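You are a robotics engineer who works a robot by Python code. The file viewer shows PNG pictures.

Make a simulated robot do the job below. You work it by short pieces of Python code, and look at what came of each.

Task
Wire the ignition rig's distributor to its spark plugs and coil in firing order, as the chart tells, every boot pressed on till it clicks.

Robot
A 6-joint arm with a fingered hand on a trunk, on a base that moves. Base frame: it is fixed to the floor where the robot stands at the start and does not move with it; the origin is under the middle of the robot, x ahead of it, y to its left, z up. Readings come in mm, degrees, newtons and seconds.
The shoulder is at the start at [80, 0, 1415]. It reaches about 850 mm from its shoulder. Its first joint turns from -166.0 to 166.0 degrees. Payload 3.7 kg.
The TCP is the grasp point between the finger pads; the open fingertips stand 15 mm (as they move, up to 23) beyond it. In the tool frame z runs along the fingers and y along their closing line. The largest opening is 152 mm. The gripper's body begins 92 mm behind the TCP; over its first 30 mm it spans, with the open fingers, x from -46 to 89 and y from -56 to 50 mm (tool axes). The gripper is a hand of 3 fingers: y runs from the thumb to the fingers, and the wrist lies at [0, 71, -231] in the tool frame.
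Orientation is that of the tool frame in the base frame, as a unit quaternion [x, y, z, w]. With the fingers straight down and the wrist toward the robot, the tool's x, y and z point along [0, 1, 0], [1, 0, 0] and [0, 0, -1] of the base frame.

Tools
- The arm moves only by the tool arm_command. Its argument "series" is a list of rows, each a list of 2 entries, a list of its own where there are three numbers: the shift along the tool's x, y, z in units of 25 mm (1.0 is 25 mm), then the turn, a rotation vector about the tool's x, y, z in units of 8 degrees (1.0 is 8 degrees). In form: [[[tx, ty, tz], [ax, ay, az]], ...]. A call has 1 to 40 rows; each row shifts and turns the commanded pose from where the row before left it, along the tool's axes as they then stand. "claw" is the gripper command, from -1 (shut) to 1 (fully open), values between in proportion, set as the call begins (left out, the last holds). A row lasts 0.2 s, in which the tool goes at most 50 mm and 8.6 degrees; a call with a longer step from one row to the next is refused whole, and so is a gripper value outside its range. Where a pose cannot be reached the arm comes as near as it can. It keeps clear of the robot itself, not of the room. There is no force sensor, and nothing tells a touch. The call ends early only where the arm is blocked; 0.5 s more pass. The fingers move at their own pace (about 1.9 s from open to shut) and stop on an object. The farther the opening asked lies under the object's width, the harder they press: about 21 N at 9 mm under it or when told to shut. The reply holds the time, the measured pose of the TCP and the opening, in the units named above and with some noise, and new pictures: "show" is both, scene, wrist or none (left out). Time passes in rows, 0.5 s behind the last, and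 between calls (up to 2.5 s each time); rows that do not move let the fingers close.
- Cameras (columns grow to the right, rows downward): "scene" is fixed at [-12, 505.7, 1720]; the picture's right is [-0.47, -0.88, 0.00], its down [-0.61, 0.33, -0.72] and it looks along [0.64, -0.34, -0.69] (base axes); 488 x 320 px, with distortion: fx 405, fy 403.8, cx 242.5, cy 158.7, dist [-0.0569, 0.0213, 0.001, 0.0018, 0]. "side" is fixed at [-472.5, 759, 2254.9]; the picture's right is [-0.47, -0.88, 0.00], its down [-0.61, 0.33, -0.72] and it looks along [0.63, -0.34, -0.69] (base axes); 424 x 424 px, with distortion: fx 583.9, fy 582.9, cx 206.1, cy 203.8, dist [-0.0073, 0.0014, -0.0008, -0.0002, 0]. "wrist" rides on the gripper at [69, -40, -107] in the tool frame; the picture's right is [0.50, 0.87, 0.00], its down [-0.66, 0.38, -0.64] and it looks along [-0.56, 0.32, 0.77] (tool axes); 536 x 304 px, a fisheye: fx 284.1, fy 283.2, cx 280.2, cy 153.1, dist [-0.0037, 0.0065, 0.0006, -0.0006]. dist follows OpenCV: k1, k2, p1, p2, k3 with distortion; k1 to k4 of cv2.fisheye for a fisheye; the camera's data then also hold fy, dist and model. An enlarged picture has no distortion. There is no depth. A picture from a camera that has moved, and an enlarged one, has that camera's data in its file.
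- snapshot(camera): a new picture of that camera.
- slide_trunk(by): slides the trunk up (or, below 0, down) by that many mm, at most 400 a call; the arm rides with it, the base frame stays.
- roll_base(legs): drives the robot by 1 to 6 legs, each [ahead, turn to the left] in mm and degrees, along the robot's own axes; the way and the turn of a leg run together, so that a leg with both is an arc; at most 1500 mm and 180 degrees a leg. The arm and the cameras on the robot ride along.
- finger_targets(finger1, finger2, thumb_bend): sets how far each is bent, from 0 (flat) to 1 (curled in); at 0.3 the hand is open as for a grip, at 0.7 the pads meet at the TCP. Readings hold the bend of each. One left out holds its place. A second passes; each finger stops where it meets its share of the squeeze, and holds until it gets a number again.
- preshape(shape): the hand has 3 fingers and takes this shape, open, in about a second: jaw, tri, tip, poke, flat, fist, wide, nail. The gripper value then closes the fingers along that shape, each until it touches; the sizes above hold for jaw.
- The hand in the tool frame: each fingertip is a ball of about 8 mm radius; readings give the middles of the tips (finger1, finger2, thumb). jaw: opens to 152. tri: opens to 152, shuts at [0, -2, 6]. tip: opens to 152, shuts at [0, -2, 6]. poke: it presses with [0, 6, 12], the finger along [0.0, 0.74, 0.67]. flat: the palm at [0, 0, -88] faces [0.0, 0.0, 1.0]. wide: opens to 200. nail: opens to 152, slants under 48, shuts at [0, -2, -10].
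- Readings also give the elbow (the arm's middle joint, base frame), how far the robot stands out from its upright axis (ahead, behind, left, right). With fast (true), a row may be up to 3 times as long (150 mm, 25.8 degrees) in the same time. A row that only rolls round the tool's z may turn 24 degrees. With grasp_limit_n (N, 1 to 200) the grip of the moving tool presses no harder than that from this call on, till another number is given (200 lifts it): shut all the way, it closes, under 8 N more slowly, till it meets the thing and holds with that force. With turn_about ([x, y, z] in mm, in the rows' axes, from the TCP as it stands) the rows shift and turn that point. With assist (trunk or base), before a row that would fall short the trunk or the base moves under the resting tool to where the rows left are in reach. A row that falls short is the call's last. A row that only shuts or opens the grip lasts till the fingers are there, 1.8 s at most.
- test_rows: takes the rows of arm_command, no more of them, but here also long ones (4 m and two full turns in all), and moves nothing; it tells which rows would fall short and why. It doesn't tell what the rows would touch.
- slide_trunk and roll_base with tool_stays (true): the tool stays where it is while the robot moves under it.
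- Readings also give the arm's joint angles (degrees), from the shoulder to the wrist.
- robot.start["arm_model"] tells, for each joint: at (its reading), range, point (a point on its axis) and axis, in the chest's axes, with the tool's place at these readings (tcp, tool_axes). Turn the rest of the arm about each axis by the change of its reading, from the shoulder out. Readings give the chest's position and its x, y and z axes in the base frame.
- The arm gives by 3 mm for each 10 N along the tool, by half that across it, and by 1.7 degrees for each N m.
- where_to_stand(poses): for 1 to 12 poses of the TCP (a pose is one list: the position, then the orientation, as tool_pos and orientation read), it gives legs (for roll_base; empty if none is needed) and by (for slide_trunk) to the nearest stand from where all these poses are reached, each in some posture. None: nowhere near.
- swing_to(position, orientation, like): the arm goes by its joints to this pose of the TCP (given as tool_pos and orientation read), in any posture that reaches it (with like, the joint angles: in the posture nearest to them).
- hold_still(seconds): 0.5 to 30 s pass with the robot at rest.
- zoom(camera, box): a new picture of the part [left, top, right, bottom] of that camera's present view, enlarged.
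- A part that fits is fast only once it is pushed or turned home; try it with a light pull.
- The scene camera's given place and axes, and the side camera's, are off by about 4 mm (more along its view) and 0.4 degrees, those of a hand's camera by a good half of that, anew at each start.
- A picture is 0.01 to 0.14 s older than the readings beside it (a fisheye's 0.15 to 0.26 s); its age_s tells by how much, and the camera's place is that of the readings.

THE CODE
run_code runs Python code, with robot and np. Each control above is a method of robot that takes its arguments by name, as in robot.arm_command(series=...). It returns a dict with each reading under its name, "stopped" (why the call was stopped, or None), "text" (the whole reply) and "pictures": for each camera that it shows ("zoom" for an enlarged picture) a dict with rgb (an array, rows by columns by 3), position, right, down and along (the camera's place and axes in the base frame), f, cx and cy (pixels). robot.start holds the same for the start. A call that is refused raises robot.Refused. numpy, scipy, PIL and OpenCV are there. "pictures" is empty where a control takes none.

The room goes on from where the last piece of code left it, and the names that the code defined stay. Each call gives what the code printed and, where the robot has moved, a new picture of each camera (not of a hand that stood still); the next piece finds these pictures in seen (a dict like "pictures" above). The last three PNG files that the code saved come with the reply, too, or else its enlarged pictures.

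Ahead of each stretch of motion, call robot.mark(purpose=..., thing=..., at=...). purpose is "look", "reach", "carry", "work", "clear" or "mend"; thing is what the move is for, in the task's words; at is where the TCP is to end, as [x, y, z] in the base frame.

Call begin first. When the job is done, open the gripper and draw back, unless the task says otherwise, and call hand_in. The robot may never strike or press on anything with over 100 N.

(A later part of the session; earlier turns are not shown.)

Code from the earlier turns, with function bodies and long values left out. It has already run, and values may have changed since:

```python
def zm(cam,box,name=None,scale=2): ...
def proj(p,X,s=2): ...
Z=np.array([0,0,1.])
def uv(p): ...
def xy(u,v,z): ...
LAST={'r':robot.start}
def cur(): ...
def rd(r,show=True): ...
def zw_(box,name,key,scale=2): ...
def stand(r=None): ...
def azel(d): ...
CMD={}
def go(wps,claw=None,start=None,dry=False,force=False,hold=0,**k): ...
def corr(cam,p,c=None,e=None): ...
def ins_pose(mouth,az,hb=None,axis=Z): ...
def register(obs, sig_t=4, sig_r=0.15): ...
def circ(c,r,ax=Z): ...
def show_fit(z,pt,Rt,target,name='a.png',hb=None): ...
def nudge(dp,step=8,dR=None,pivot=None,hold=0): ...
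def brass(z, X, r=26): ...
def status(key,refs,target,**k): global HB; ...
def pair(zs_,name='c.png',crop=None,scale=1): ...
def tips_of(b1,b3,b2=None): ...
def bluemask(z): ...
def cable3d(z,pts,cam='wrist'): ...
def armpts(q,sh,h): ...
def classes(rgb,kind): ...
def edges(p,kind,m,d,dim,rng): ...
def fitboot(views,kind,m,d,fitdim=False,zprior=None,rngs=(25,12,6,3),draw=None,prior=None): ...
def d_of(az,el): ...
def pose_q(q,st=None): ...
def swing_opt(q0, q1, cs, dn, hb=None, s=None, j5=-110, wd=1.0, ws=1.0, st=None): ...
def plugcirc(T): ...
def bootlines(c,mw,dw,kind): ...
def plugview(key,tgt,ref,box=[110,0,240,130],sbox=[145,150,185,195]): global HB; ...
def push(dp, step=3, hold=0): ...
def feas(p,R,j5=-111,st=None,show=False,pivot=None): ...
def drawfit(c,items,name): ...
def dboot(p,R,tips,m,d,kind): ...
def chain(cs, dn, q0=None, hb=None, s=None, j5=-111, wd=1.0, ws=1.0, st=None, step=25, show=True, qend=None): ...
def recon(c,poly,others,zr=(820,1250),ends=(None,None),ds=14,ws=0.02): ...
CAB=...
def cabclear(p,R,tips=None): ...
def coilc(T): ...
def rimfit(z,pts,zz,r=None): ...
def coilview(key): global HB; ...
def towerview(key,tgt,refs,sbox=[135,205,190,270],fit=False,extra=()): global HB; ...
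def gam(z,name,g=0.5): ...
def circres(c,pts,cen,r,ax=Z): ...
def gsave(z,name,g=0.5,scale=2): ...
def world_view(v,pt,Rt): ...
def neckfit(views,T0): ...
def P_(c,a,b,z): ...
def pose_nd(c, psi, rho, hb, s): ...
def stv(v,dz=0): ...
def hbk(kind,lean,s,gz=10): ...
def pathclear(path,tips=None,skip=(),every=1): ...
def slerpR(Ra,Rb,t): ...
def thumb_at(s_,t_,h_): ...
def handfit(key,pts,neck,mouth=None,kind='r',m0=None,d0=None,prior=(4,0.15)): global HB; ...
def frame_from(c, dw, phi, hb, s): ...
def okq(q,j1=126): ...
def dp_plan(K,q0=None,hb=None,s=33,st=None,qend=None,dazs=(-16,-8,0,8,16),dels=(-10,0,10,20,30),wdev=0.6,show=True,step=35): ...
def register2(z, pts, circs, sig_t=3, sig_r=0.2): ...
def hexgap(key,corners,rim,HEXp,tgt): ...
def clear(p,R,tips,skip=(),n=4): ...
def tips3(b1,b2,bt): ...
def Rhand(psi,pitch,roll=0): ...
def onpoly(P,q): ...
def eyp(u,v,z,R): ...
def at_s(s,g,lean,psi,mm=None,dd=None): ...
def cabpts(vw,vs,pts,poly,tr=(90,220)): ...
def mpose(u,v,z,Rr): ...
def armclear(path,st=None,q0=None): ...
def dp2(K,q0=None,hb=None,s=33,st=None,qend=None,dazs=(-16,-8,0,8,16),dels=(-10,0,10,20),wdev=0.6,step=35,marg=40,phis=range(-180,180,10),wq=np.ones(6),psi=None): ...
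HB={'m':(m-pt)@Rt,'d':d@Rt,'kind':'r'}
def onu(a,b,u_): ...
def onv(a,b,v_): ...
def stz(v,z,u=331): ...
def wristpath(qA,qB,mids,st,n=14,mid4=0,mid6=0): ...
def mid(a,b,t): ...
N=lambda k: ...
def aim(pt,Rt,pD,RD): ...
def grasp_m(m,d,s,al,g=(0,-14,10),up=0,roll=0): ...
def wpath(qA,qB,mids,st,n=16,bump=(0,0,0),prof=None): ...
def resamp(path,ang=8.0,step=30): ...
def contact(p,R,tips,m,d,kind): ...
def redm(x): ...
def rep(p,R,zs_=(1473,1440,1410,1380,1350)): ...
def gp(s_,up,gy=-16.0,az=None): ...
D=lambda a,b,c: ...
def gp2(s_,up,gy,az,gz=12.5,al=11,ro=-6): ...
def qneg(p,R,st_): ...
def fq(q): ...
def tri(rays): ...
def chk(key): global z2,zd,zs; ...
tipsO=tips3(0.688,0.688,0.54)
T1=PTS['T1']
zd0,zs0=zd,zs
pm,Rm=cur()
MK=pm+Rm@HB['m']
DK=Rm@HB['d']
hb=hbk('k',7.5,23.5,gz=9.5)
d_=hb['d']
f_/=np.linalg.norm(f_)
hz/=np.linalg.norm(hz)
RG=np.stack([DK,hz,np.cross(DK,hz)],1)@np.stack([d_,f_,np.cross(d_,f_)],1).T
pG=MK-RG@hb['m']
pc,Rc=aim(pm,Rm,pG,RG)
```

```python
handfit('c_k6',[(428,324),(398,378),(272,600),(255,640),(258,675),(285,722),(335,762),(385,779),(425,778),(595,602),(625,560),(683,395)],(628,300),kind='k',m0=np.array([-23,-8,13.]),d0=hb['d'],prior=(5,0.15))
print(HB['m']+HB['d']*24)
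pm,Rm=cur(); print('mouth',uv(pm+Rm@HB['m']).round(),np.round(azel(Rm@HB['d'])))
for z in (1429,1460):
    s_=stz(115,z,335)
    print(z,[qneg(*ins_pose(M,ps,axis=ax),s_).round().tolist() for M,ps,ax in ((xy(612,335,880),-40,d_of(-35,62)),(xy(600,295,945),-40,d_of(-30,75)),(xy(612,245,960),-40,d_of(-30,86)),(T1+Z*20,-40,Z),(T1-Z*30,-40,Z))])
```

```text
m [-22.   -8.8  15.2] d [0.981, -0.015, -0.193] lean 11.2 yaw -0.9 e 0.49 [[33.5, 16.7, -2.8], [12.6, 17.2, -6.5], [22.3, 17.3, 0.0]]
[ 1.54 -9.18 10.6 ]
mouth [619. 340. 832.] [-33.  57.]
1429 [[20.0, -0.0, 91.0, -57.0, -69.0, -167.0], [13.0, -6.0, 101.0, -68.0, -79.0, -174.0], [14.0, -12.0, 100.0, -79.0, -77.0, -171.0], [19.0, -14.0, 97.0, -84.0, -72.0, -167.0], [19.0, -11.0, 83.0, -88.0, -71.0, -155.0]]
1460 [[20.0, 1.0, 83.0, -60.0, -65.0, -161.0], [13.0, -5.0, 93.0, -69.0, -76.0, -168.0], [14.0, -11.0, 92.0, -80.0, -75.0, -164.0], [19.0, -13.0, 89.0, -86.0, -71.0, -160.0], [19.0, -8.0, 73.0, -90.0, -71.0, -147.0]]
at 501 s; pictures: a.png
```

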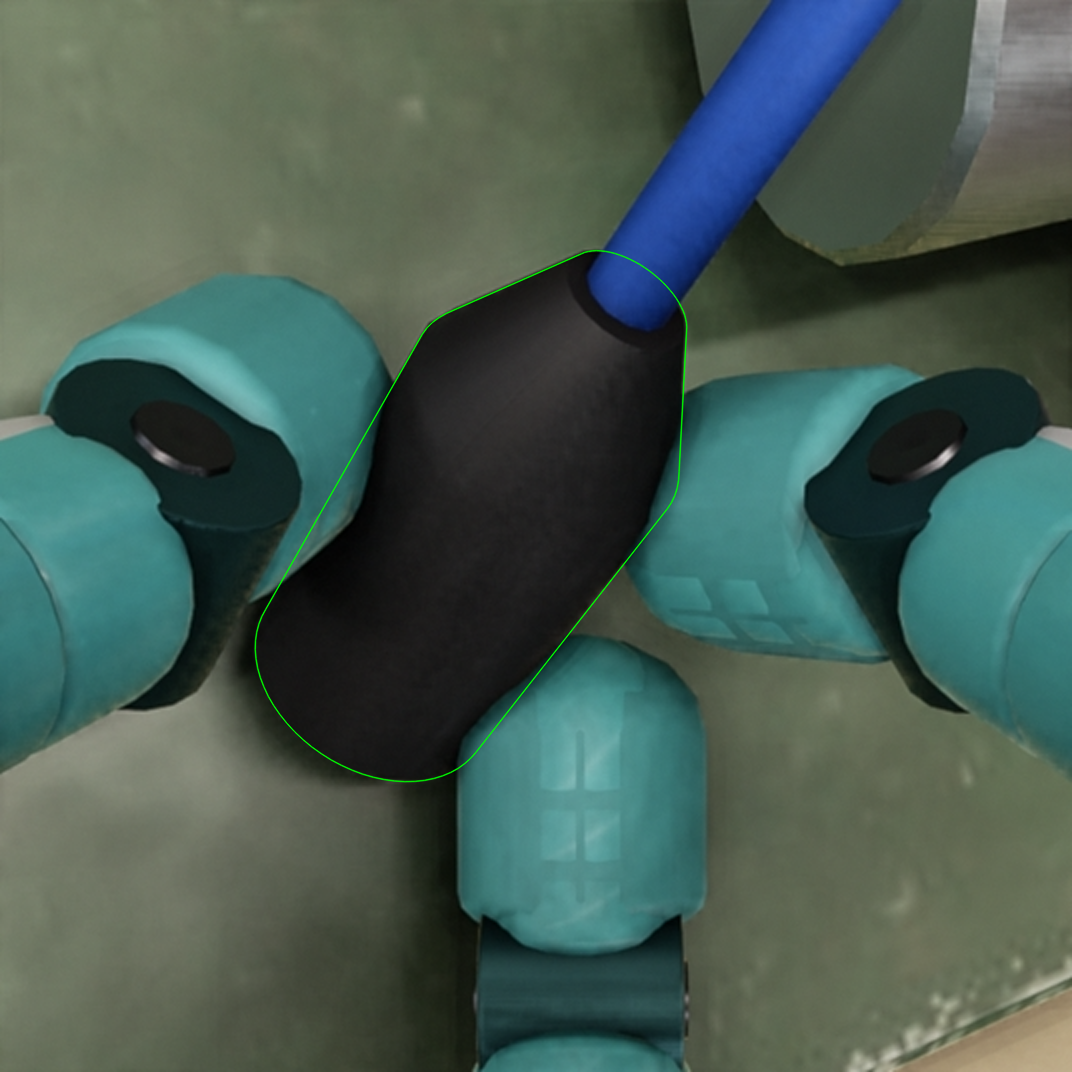

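```python
cs0=corr('scene',zs0)
for k in ('d','c'):
    C_=CAB[k]; print(k); print(np.c_[uv(C_),proj(cs0,C_)][::max(1,len(C_)//16)].round().astype(int).tolist())
kw=zw_([260,0,460,120],'w.png','c_k7')
zs=zm('scene',[60,130,220,310],'s2.png'); zd=zm('side',[70,190,200,320],'s1.png')
```

```text
d
[[663, 254, 962, 485, 409], [672, 252, 978, 476, 386], [681, 249, 994, 467, 363], [690, 246, 1010, 459, 339], [698, 243, 1026, 451, 316], [707, 241, 1042, 440, 294], [717, 240, 1056, 429, 272], [728, 240, 1068, 415, 251], [736, 241, 1084, 402, 230], [744, 240, 1100, 391, 208], [753, 240, 1114, 379, 187], [760, 243, 1130, 363, 167], [768, 248, 1142, 345, 152], [772, 258, 1157, 323, 141], [776, 269, 1160, 302, 143], [768, 282, 1159, 291, 162], [761, 285, 1147, 299, 182], [767, 273, 1124, 319, 193], [781, 253, 1100, 343, 191], [796, 230, 1076, 368, 186], [815, 204, 1051, 391, 178], [829, 184, 1020, 411, 183], [830, 178, 992, 425, 203]]
c
[[834, 345, 990, 228, 330], [833, 341, 1018, 222, 303], [825, 332, 1044, 228, 277], [820, 317, 1056, 246, 258], [811, 302, 1060, 271, 249], [796, 289, 1064, 299, 244], [781, 276, 1068, 326, 242], [766, 263, 1072, 354, 238], [753, 249, 1076, 381, 232], [738, 236, 1083, 408, 226], [724, 224, 1084, 434, 227], [706, 222, 1079, 454, 243], [697, 227, 1064, 461, 268], [696, 236, 1044, 456, 295], [697, 246, 1024, 448, 322], [699, 258, 1004, 438, 348], [701, 270, 984, 428, 373], [696, 280, 968, 424, 400], [688, 289, 952, 425, 428], [680, 298, 936, 426, 456], [671, 307, 920, 428, 483], [663, 317, 904, 429, 511], [654, 326, 888, 430, 539], [644, 333, 872, 434, 566]]
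at 501 s; pictures: w.png, s2.png, s1.png
```

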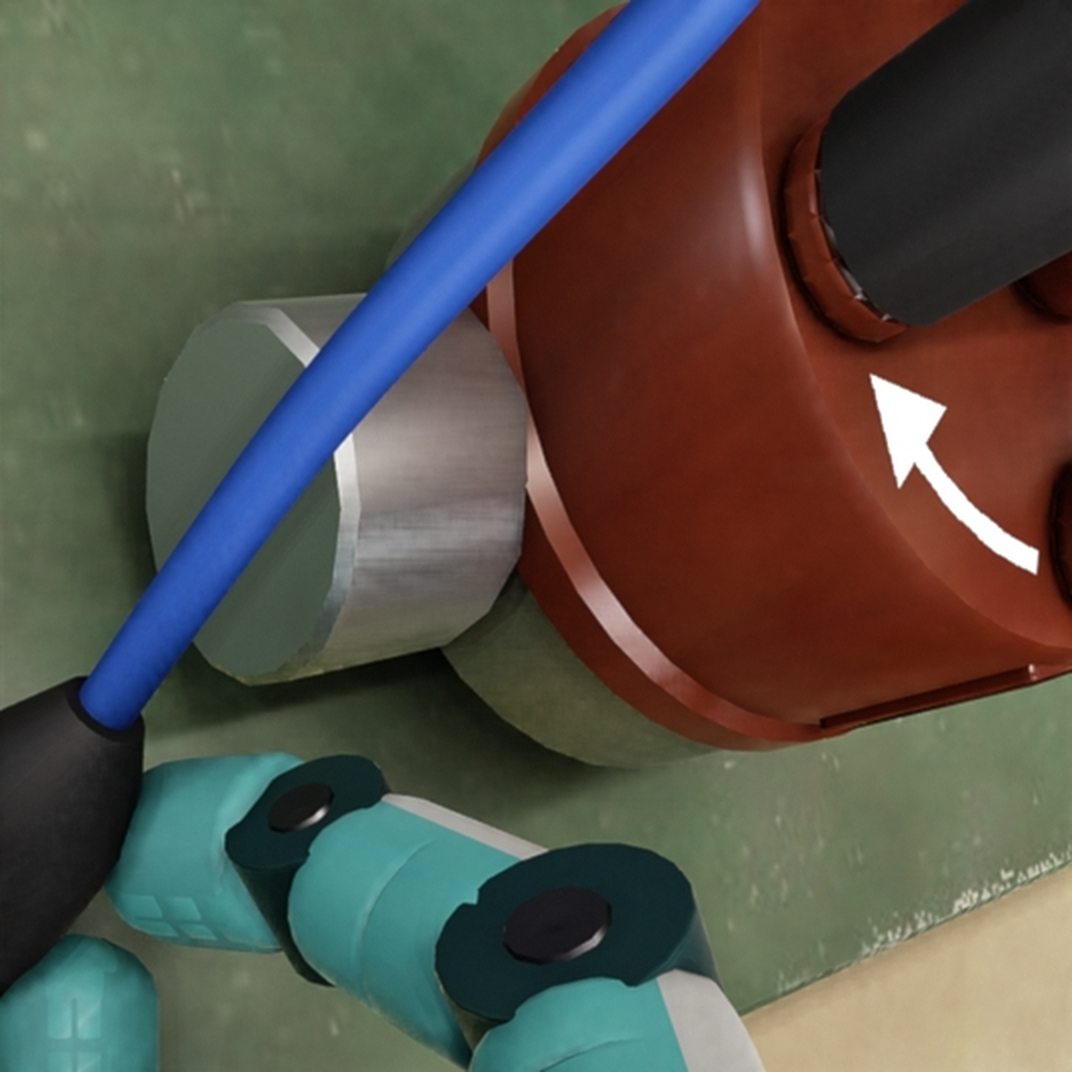

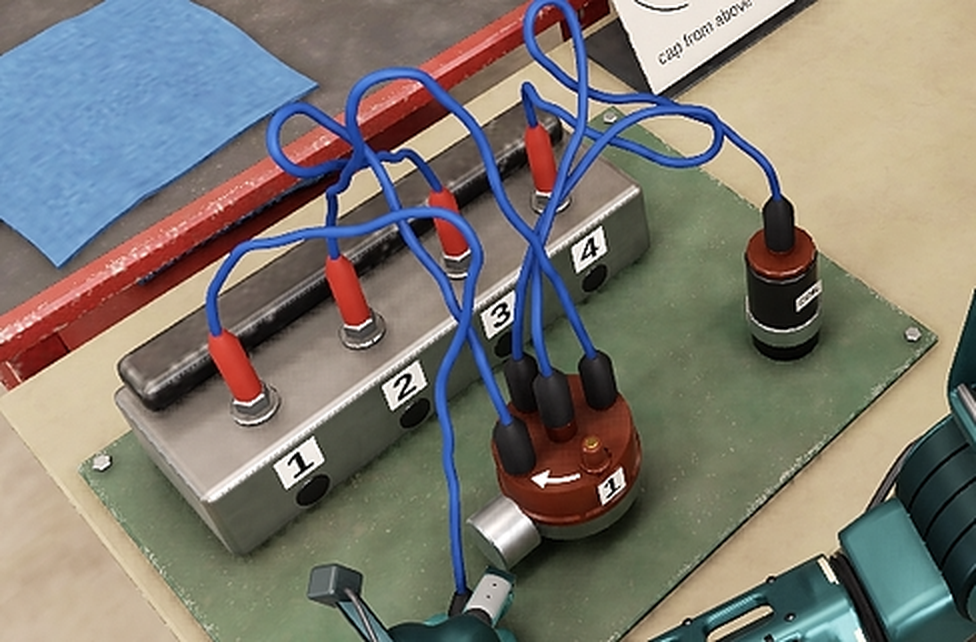

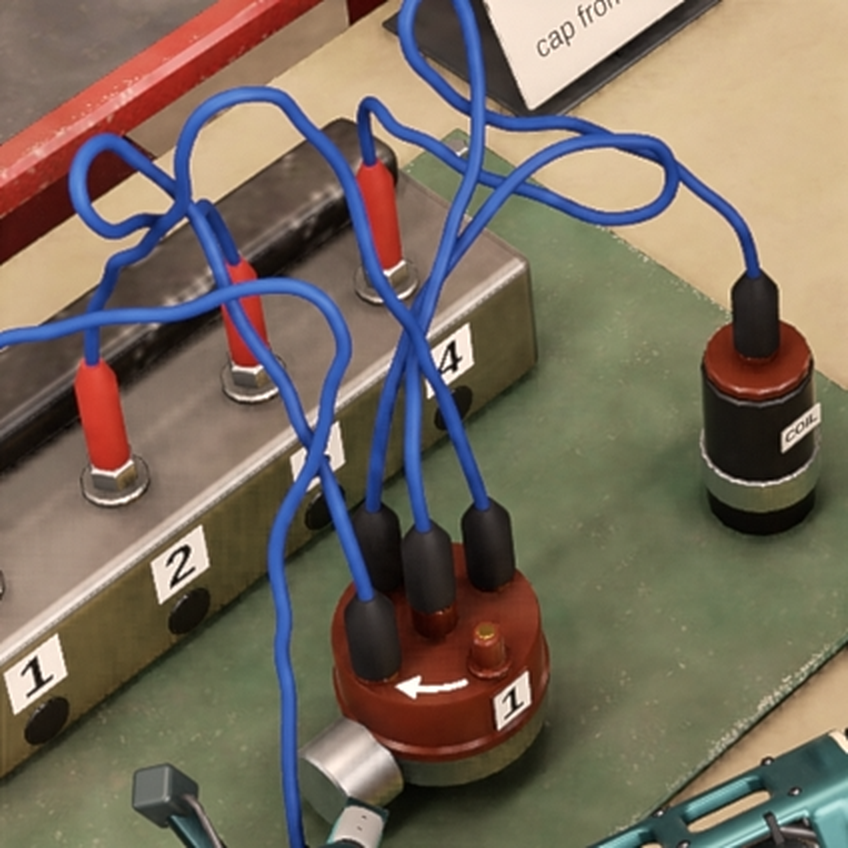

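```python
pT,RT=ins_pose(T1+Z*18,-40)
robot.mark(purpose='carry',thing='black boot of lead 1 to tower 1',at=pT.round().tolist())
r=robot.slide_trunk(by=35); LAST['r']=r; rd(r); st=stand(); CMD['p'],CMD['R']=cur()
W=[ins_pose(M,ps,axis=ax)+(25,) for M,ps,ax in ((xy(604,325,905),-40,d_of(-33,66)),(xy(594,290,942),-40,d_of(-30,77)))]
W3=[ins_pose(xy(605,243,955),-40,axis=d_of(-30,87))+(22,),(pT,RT,12)]
path=go(W+W3,dry=True,start=(CMD['p'],CMD['R']))
CABc=CAB.pop('c')
if path:
    print(pathclear(path,skip=()))
    if go(W,start=(CMD['p'],CMD['R'])):
        kw=zw_([190,40,350,200],'w.png','c_k8'); zs=zm('scene',[40,120,240,320],'s2.png'); zd=zm('side',[50,190,220,360],'s1.png')
```

```text
t 501.9 stop None pos [472.0, 519.0, 892.4] uv [618.75 330.59 892.4 ] q [24.1, 1.8, 0.0, 81.1, -54.3, -61.1, -163.4] bend [0.68, 0.68, 0.66] tips [[10.8, 6.0, 6.6], [-10.7, 6.9, 6.4], [-0.4, -26.4, 11.0]] w 19.5 chest [306.8, 144.9, 1462.8] base [308.1, 150.5, 110.7]
rows 9 nan 0 min [  11.  -12.   81.  -87.  -77. -164.] max [  24.    2.   90.  -54.  -61. -159.] end [  18.  -12.   87.  -87.  -71. -159.] maxstep 5.0
[('TC', (8.4, 9)), ('cab_b', (16, 9)), ('T3', (19.0, 9)), ('cab_d', (19, 9)), ('T1', (20.7, 9)), ('vac', (30.8, 0)), ('cap', (37.5, 9))]
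rows 4 nan 0 min [  11.   -5.   81.  -71.  -78. -165.] max [  24.    2.   91.  -54.  -61. -163.] end [  11.   -5.   91.  -71.  -78. -165.] maxstep 5.0
t 503.4 stop None pos [455.7, 466.2, 969.4] uv [585.68 286.32 969.4 ] q [11.6, -5.3, 0.0, 91.1, -70.9, -77.3, -165.3] bend [0.68, 0.68, 0.66] tips [[10.8, 6.0, 6.6], [-10.7, 6.9, 6.4], [-0.4, -26.4, 11.0]] w 19.4 chest [306.7, 144.8, 1462.8] base [308.1, 150.5, 110.7]
   err uv [0.76, -0.72, 0.89] rot(tool) [-0.15, -0.22, -0.27]
at 503 s; pictures: scene, wrist, side, w.png, s2.png, s1.png
```

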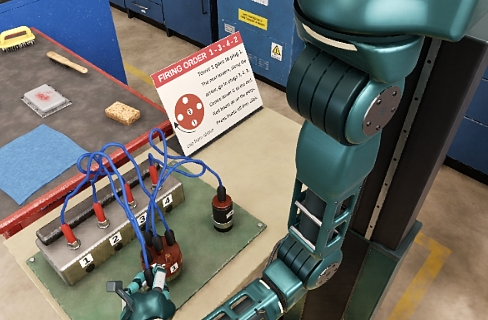

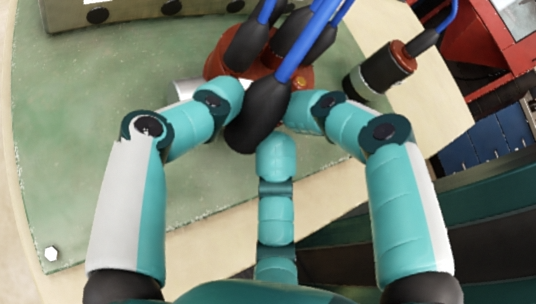

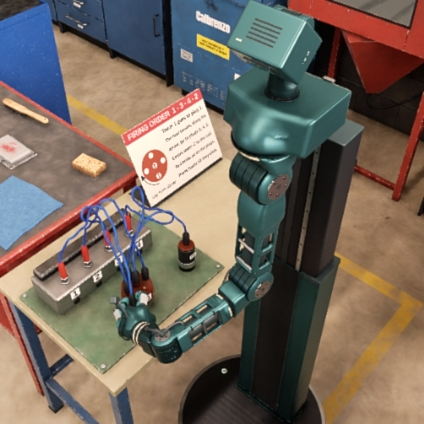

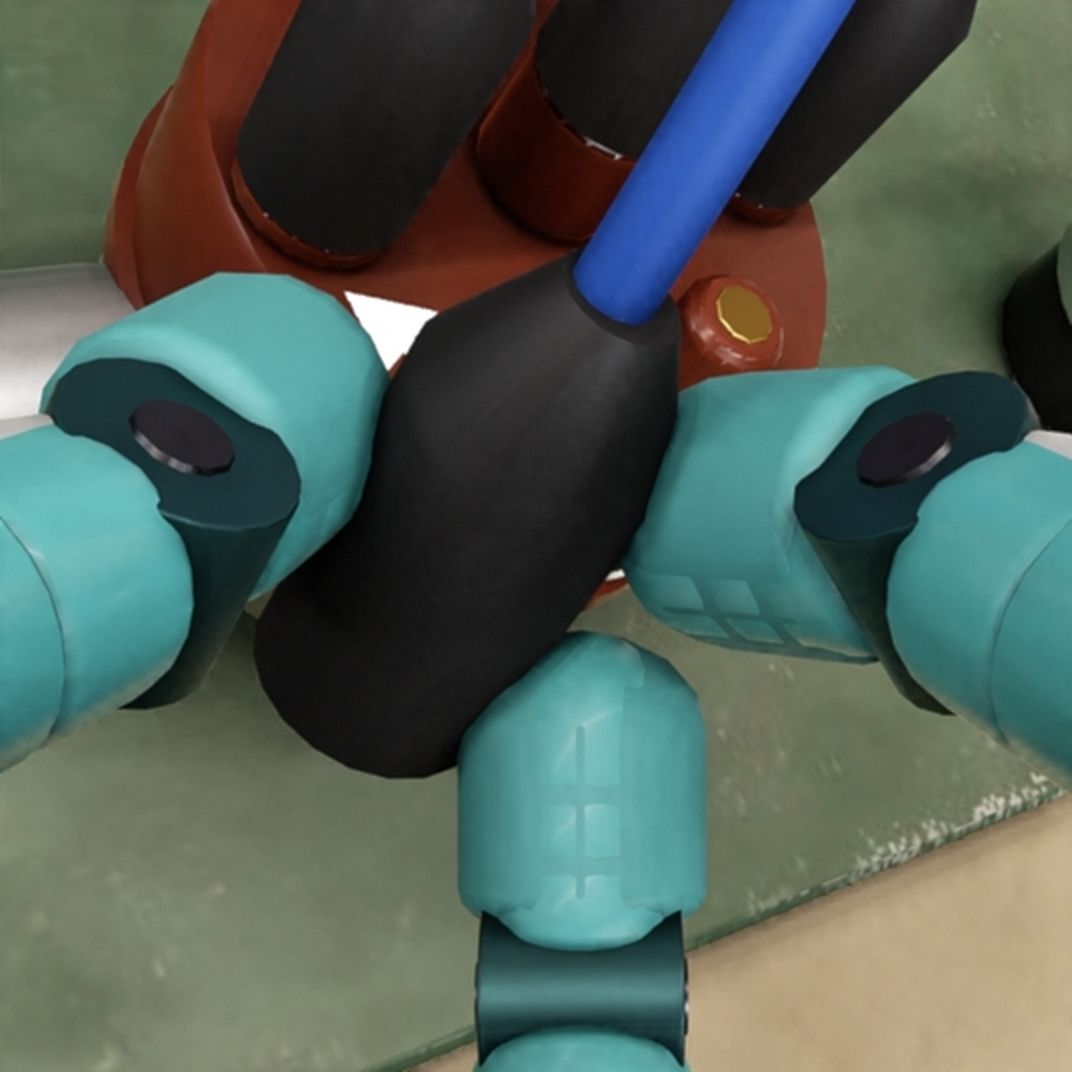

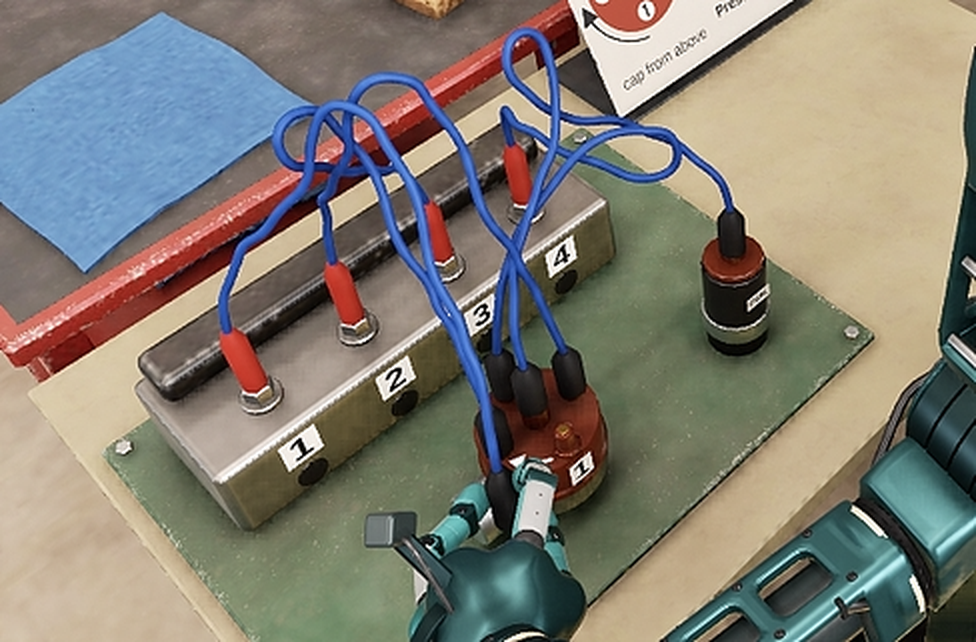

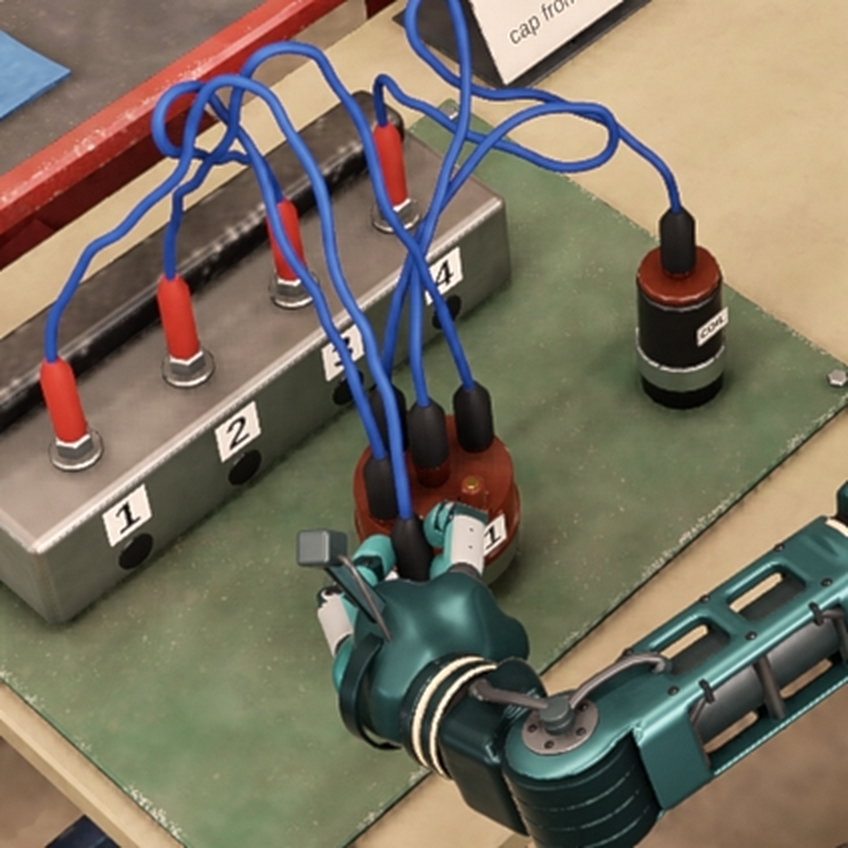

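```python
if go(W3,start=(CMD['p'],CMD['R'])):
    kw=zw_([190,40,350,200],'w.png','c_t1'); z1=zw_([190,110,290,210],'b.png','c_t1b'); zs=zm('scene',[110,200,220,310],'s2.png')
```

```text
rows 5 nan 0 min [  11.  -12.   87.  -87.  -77. -165.] max [  18.   -5.   91.  -71.  -71. -159.] end [  18.  -12.   87.  -87.  -71. -159.] maxstep 5.0
t 504.8 stop None pos [508.1, 411.7, 977.2] uv [616.76 217.4  977.2 ] q [19.0, -12.2, 0.0, 87.2, -86.4, -70.7, -159.3] bend [0.68, 0.68, 0.66] tips [[10.8, 6.0, 6.6], [-10.7, 6.9, 6.4], [-0.4, -26.4, 11.0]] w 19.4 chest [307.0, 144.5, 1462.8] base [308.1, 150.5, 110.7]
   err uv [2.41, -2.0, 0.97] rot(tool) [-0.26, 0.0, -0.3]
at 507 s; pictures: scene, wrist, side, w.png, b.png, s2.png
```

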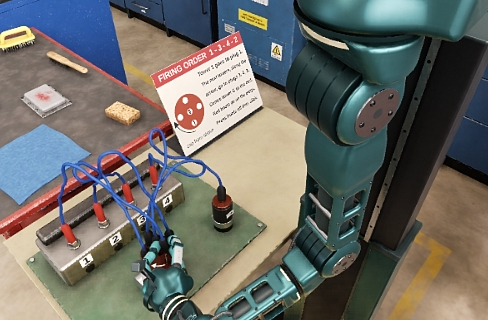

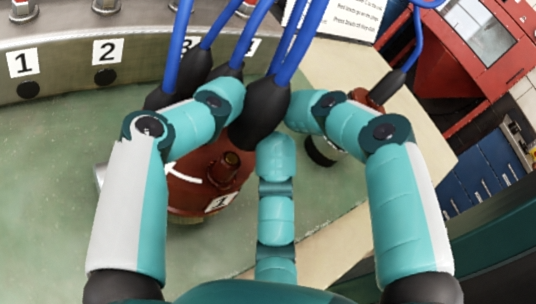

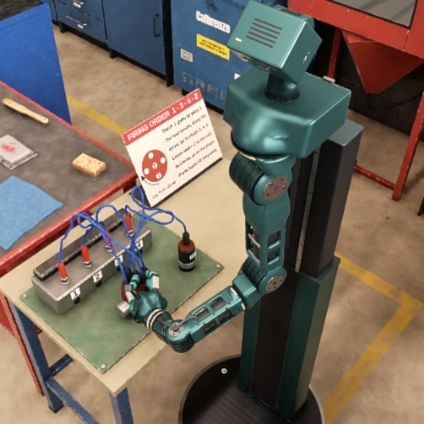

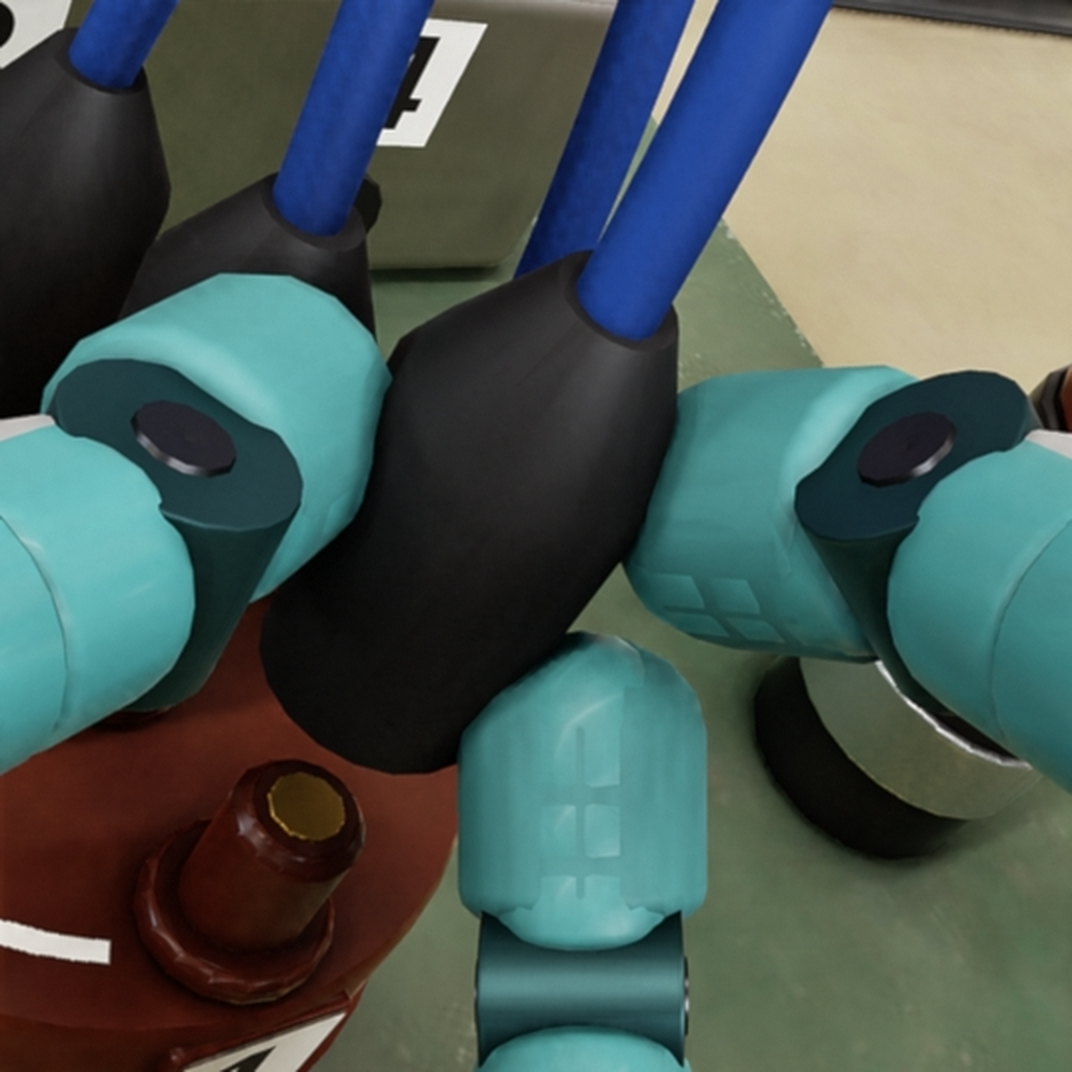

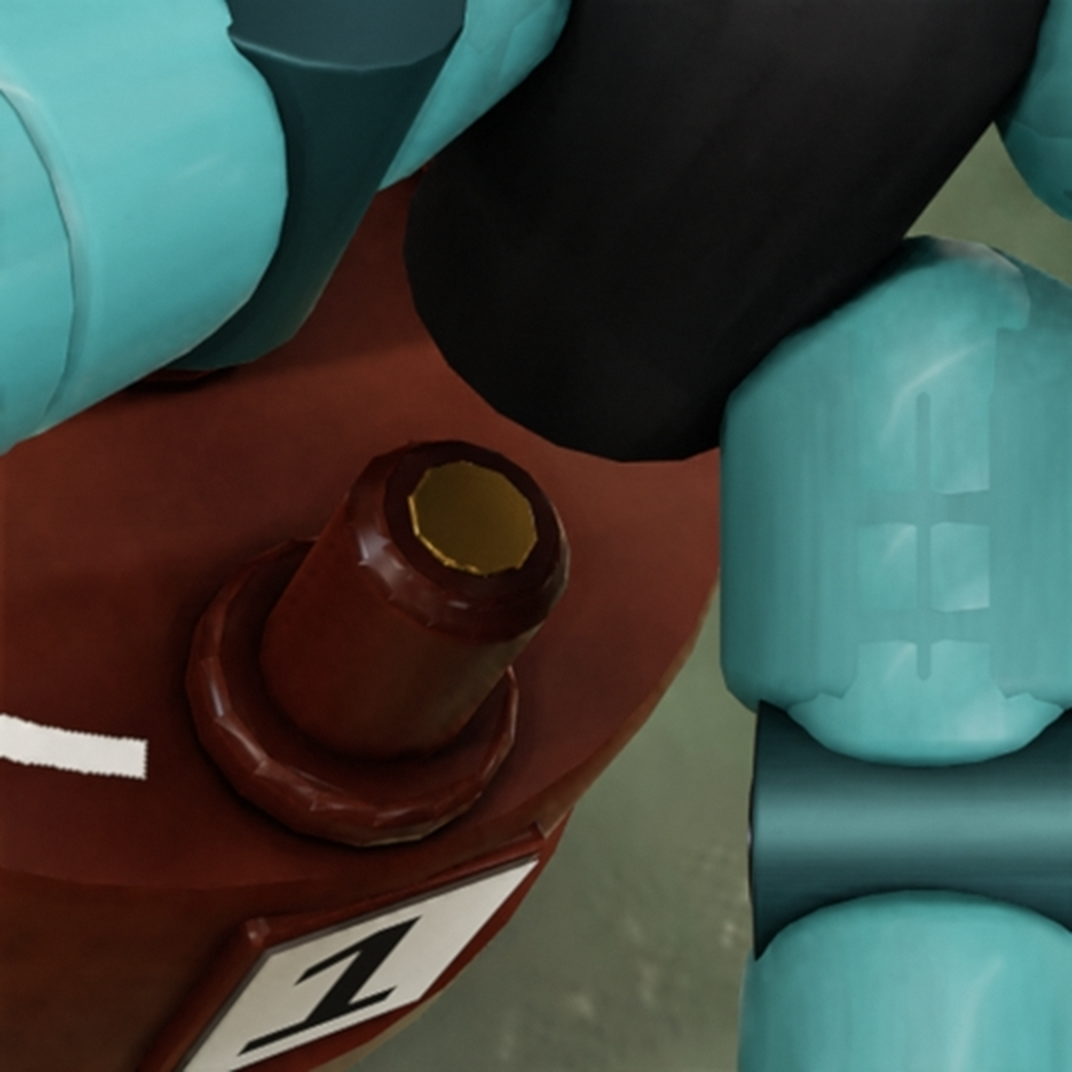

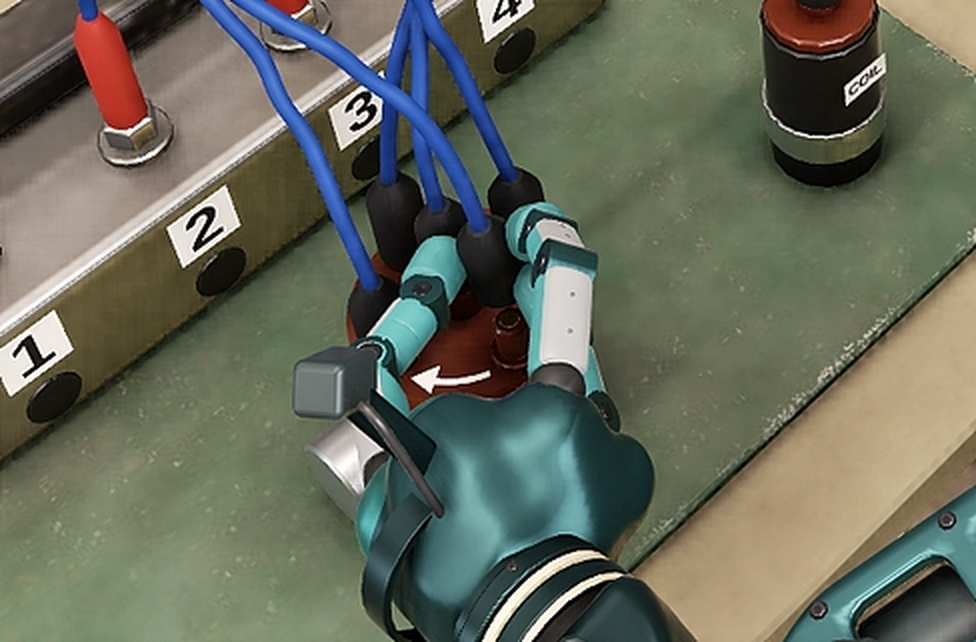

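```python
handfit('c_t1',[(402,343),(389,368),(270,604),(260,642),(268,682),(295,725),(340,757),(385,772),(425,773),(455,766),(590,600),(620,562),(679,390)],(625,302),kind='k',prior=(4,0.12))
pt,Rt=register2(z1,[(z1,T1,472,517),(kw,N('T4'),104,61),(kw,N('TC'),316,207)],[(z1,T1-Z*19,7.25,[(260,660),(288,712),(340,748),(390,758),(440,748),(473,717)]),(z1,T1-Z*21.5,10.9,[(187,685),(205,750),(260,808),(330,840),(400,843),(465,815),(510,750),(519,705),(213,600),(270,550)])])
off=show_fit(z1,pt,Rt,'T1','b.png')
nk=pt+Rt@(HB['m']+HB['d']*46.5); print('neck in scene',proj(corr('scene',zs),nk).round(),'TC',proj(corr('scene',zs),N('TC')).round(),'T2',proj(corr('scene',zs),N('T2')).round(),'T3',proj(corr('scene',zs),N('T3')).round(),'T1',proj(corr('scene',zs),T1).round())
```

```text
m [-20.2  -8.9  14.5] d [0.966, -0.047, -0.254] lean 14.7 yaw -2.8 e 0.98 [[31.2, 16.4, 0.2], [10.5, 17.2, -5.5], [20.8, 16.6, 1.6]]
reg shift uv [-0.79, 3.07, 0.73] rot [-0.15, 0.14, 0.21] res [0.2, -0.4, 0.3, -0.0, 0.2, -0.1, 0.0, 0.2, -0.1, -0.1, -0.3, -0.4, -0.4, -0.2, 0.0, 0.1, 0.3, 0.2, 0.2, 0.1, -0.0, -0.1, 0.1, -0.2, -0.1]
mouth - top (uv): [1.26, 1.33, 21.55] axis tilt uv (deg) [-1.1, 3.8]
neck in scene [475. 225.] TC [436. 206.] T2 [511. 175.] T3 [371. 285.] T1 [509. 319.]
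at 507 s; pictures: a.png, b.png
```

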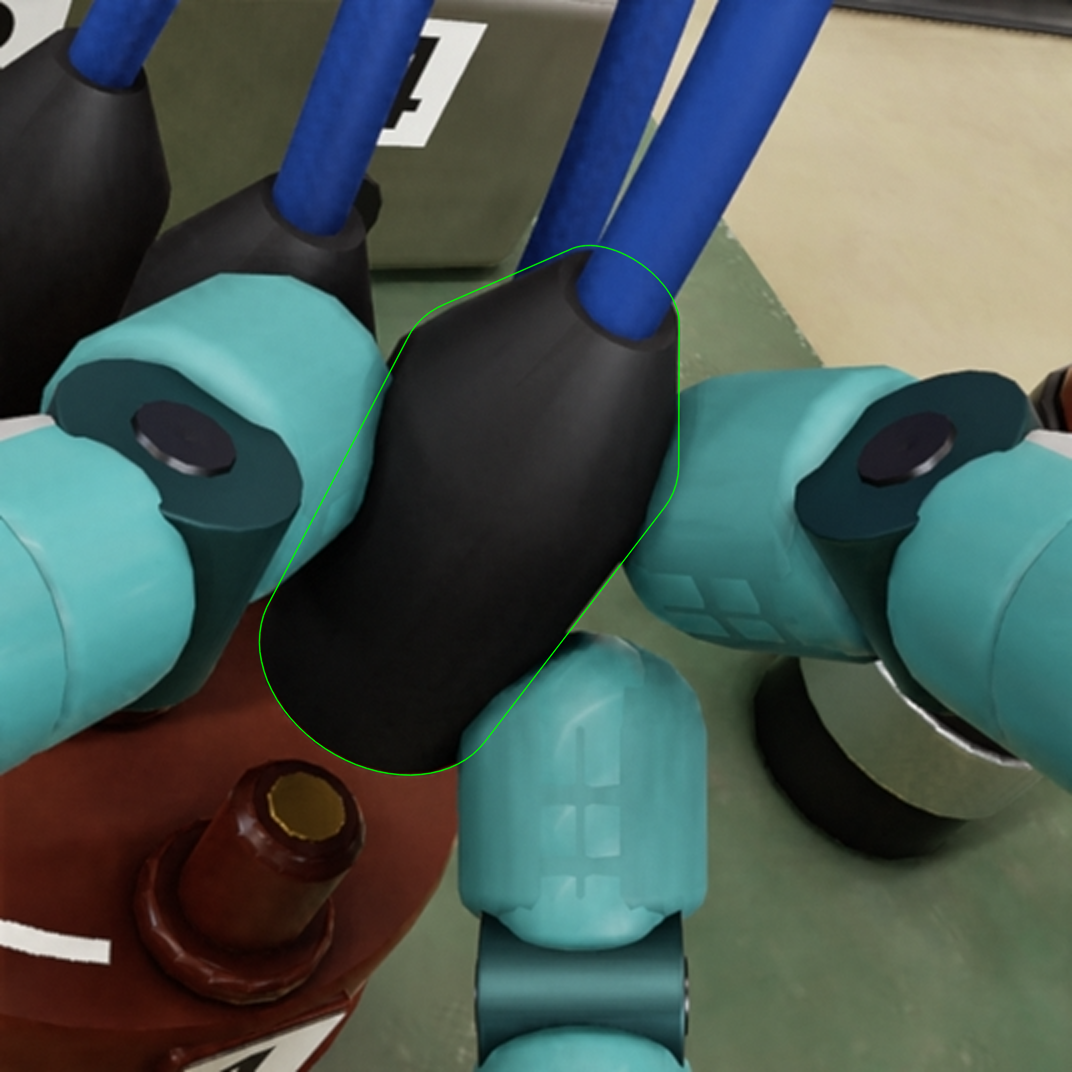

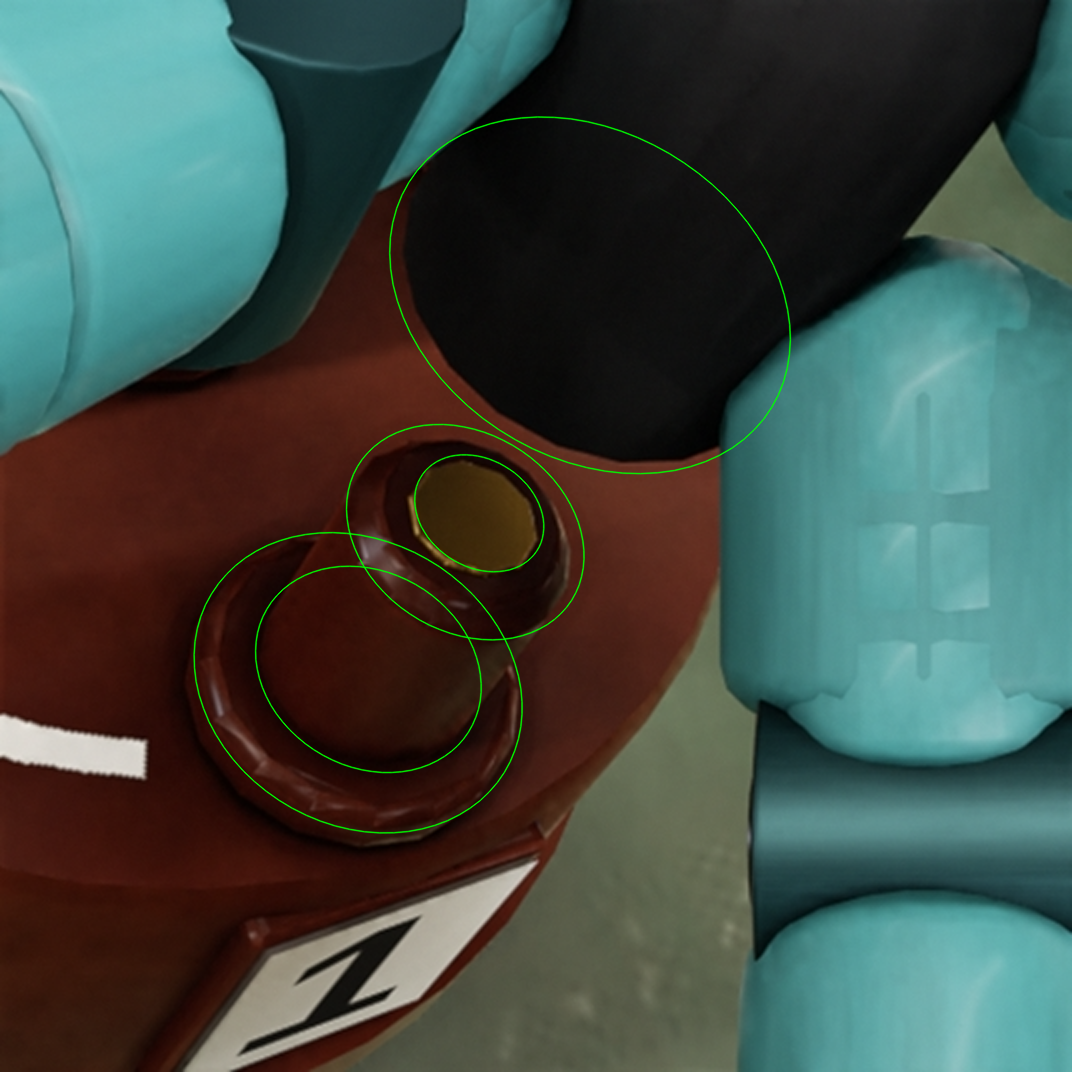

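```python
handfit('c_t1',[(270,604),(260,642),(268,682),(295,725),(340,757),(385,772),(425,773),(455,766),(590,600),(620,562),(679,390),(678,335),(440,314),(500,287),(560,259)],(624,301),kind='k',m0=np.array([-22,-8.8,15.2]),d0=np.array([0.981,-0.015,-0.193]),prior=(4,0.12))
off=show_fit(z1,pt,Rt,'T1','b.png')
nk=pt+Rt@(HB['m']+HB['d']*46.5); print('neck in scene',proj(corr('scene',zs),nk).round())
for psi in (-40,-35,-30):
    print(psi,clear(*ins_pose(T1-Z*20,psi),LAST['r']['fingertips'],skip=('T1',)),qneg(*ins_pose(T1+Z*4,psi),st).round(),qneg(*ins_pose(T1-Z*30,psi),st).round())
```

```text
m [-22.2  -8.4  16.6] d [0.977, -0.03, -0.213] lean 12.3 yaw -1.7 e 0.44 [[33.9, 15.7, -2.7], [13.0, 17.4, -7.5], [23.0, 17.3, -0.8]]
mouth - top (uv): [2.19, -0.06, 19.11] axis tilt uv (deg) [0.1, 1.5]
neck in scene [479. 220.]
-40 {'cap': 5.4, 'TC': 8.2, 'T3': 9.0, 'T2': 33.3} [  18.  -11.   84.  -87.  -71. -155.] [  18.   -8.   73.  -90.  -71. -146.]
-35 {'cap': 5.2, 'TC': 9.7, 'T3': 10.6, 'T2': 32.0} [  18.  -15.   87.  -89.  -67. -155.] [  18.  -12.   76.  -92.  -67. -146.]
-30 {'cap': 4.9, 'TC': 11.2, 'T3': 11.9, 'T2': 30.7} [  18.  -18.   89.  -91.  -61. -154.] [  18.  -15.   79.  -95.  -62. -145.]
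at 507 s; pictures: a.png, b.png
```

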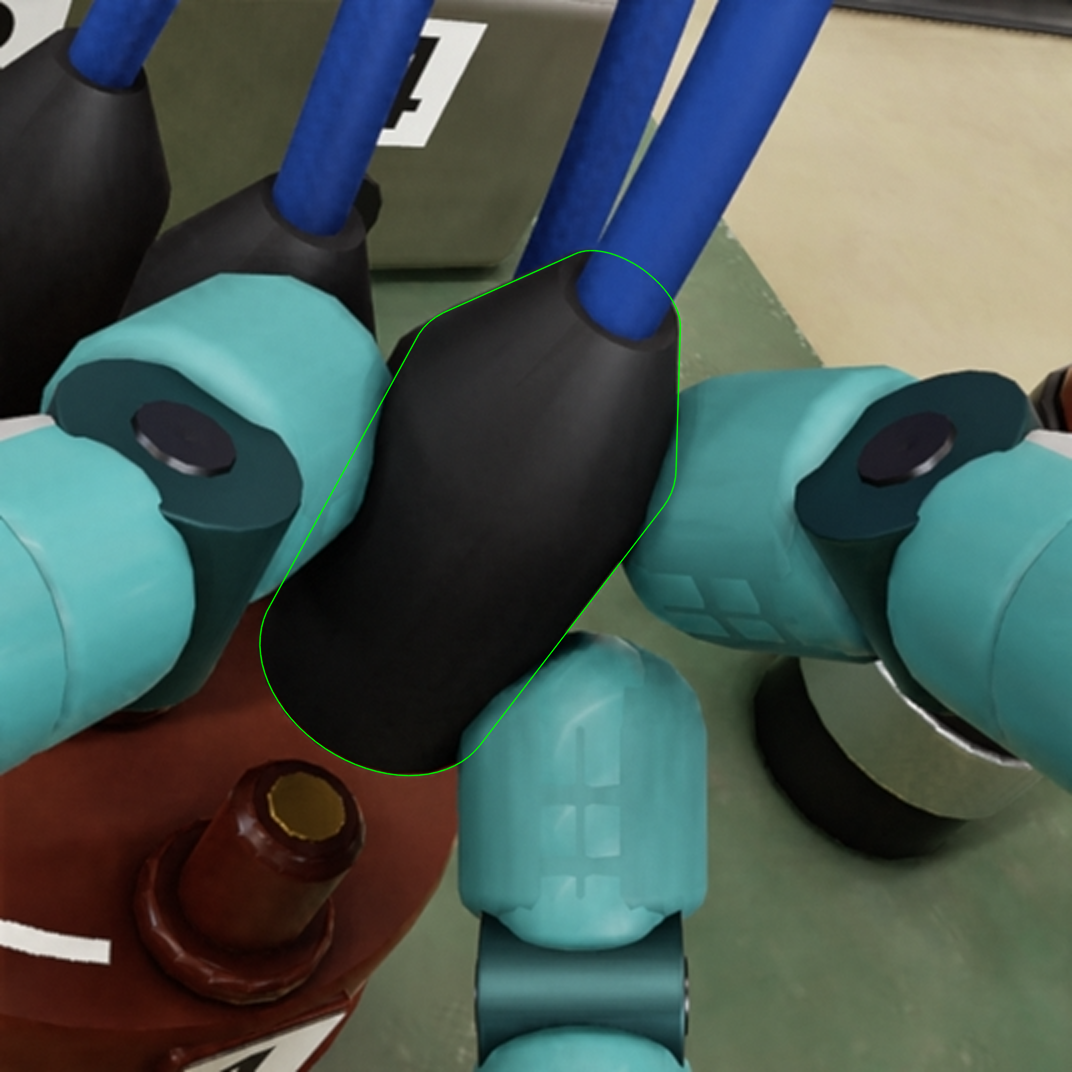

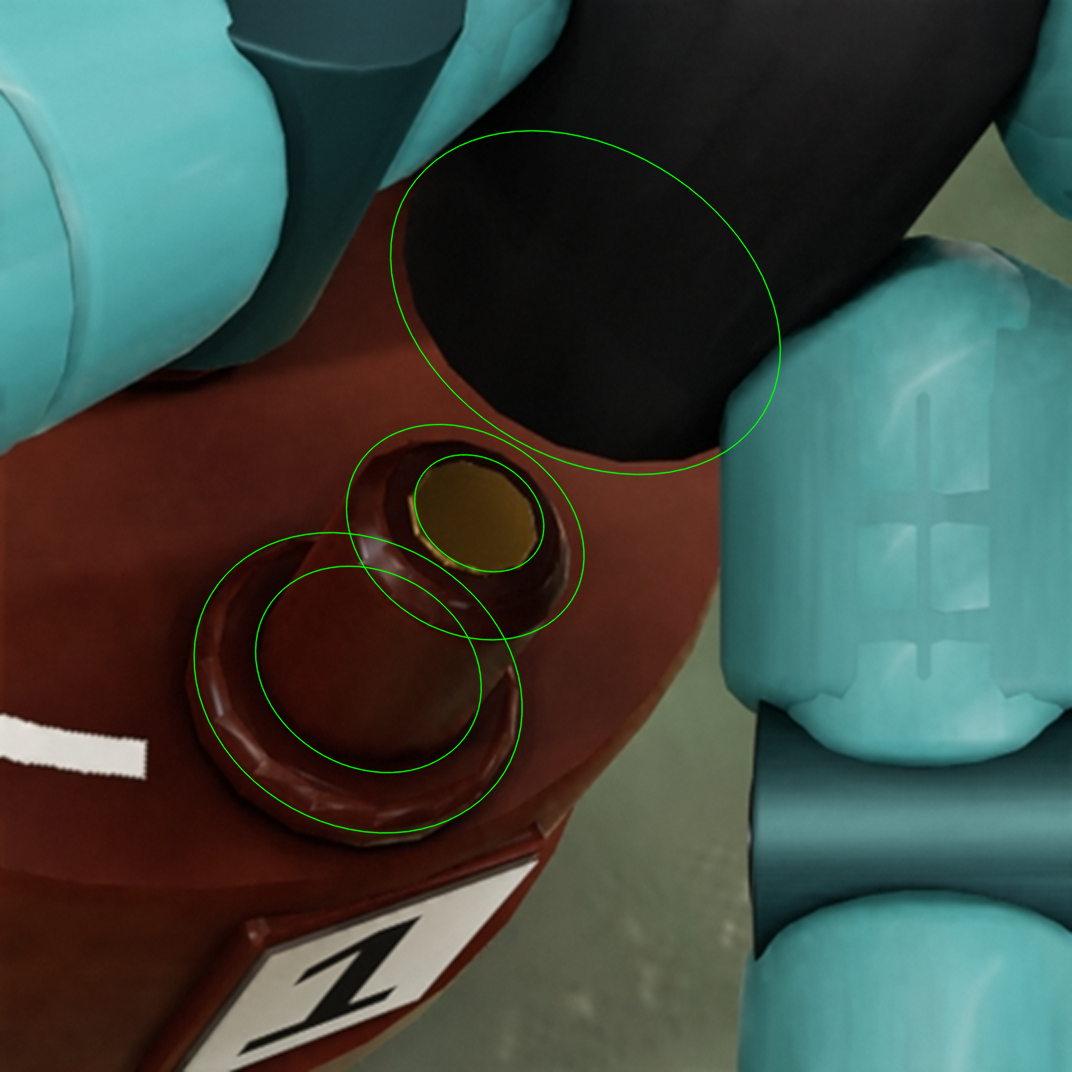

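```python
dd=np.array([0.974,-0.035,-0.225]); HB={'m':np.array([-21.5,-8.6,15.9]),'d':dd/np.linalg.norm(dd),'kind':'k'}
PSI=-38
pD,RD=ins_pose(T1+Z*4,PSI); pc,Rc=aim(pt,Rt,pD,RD); REG=pt-cur()[0]
robot.mark(purpose='carry',thing='black boot of lead 1 onto tower 1',at=pc.round().tolist())
if go([(pc,Rc,6)],start=(CMD['p'],CMD['R'])):
    kw=zw_([190,40,350,200],'w.png','c_t2'); z1=zw_([190,110,290,210],None,'c_t2b'); zs=zm('scene',[125,225,205,278],'s2.png')
    pt2,Rt2=cur(); show_fit(z1,pt2+REG,Rt2,'T1','b.png')
```

```text
rows 3 nan 0 min [  18.  -13.   85.  -88.  -71. -159.] max [  18.  -12.   87.  -87.  -70. -154.] end [  18.  -13.   85.  -88.  -70. -154.] maxstep 2.0
t 509.1 stop None pos [503.2, 410.5, 960.6] uv [611.75 217.92 960.6 ] q [18.1, -13.1, 0.0, 85.5, -87.5, -69.3, -154.1] bend [0.67, 0.68, 0.66] tips [[11.8, 6.2, 7.2], [-11.6, 7.8, 5.7], [0.8, -25.1, 10.5]] w 19.0 chest [306.8, 144.5, 1462.8] base [308.1, 150.5, 110.7]
   err uv [-0.86, 0.24, 0.26] rot(tool) [0.18, -0.12, -0.19]
mouth - top (uv): [-3.17, 2.29, 3.35] axis tilt uv (deg) [-0.2, -0.1]
at 511 s; pictures: scene, wrist, side, w.png, s2.png, b.png
```

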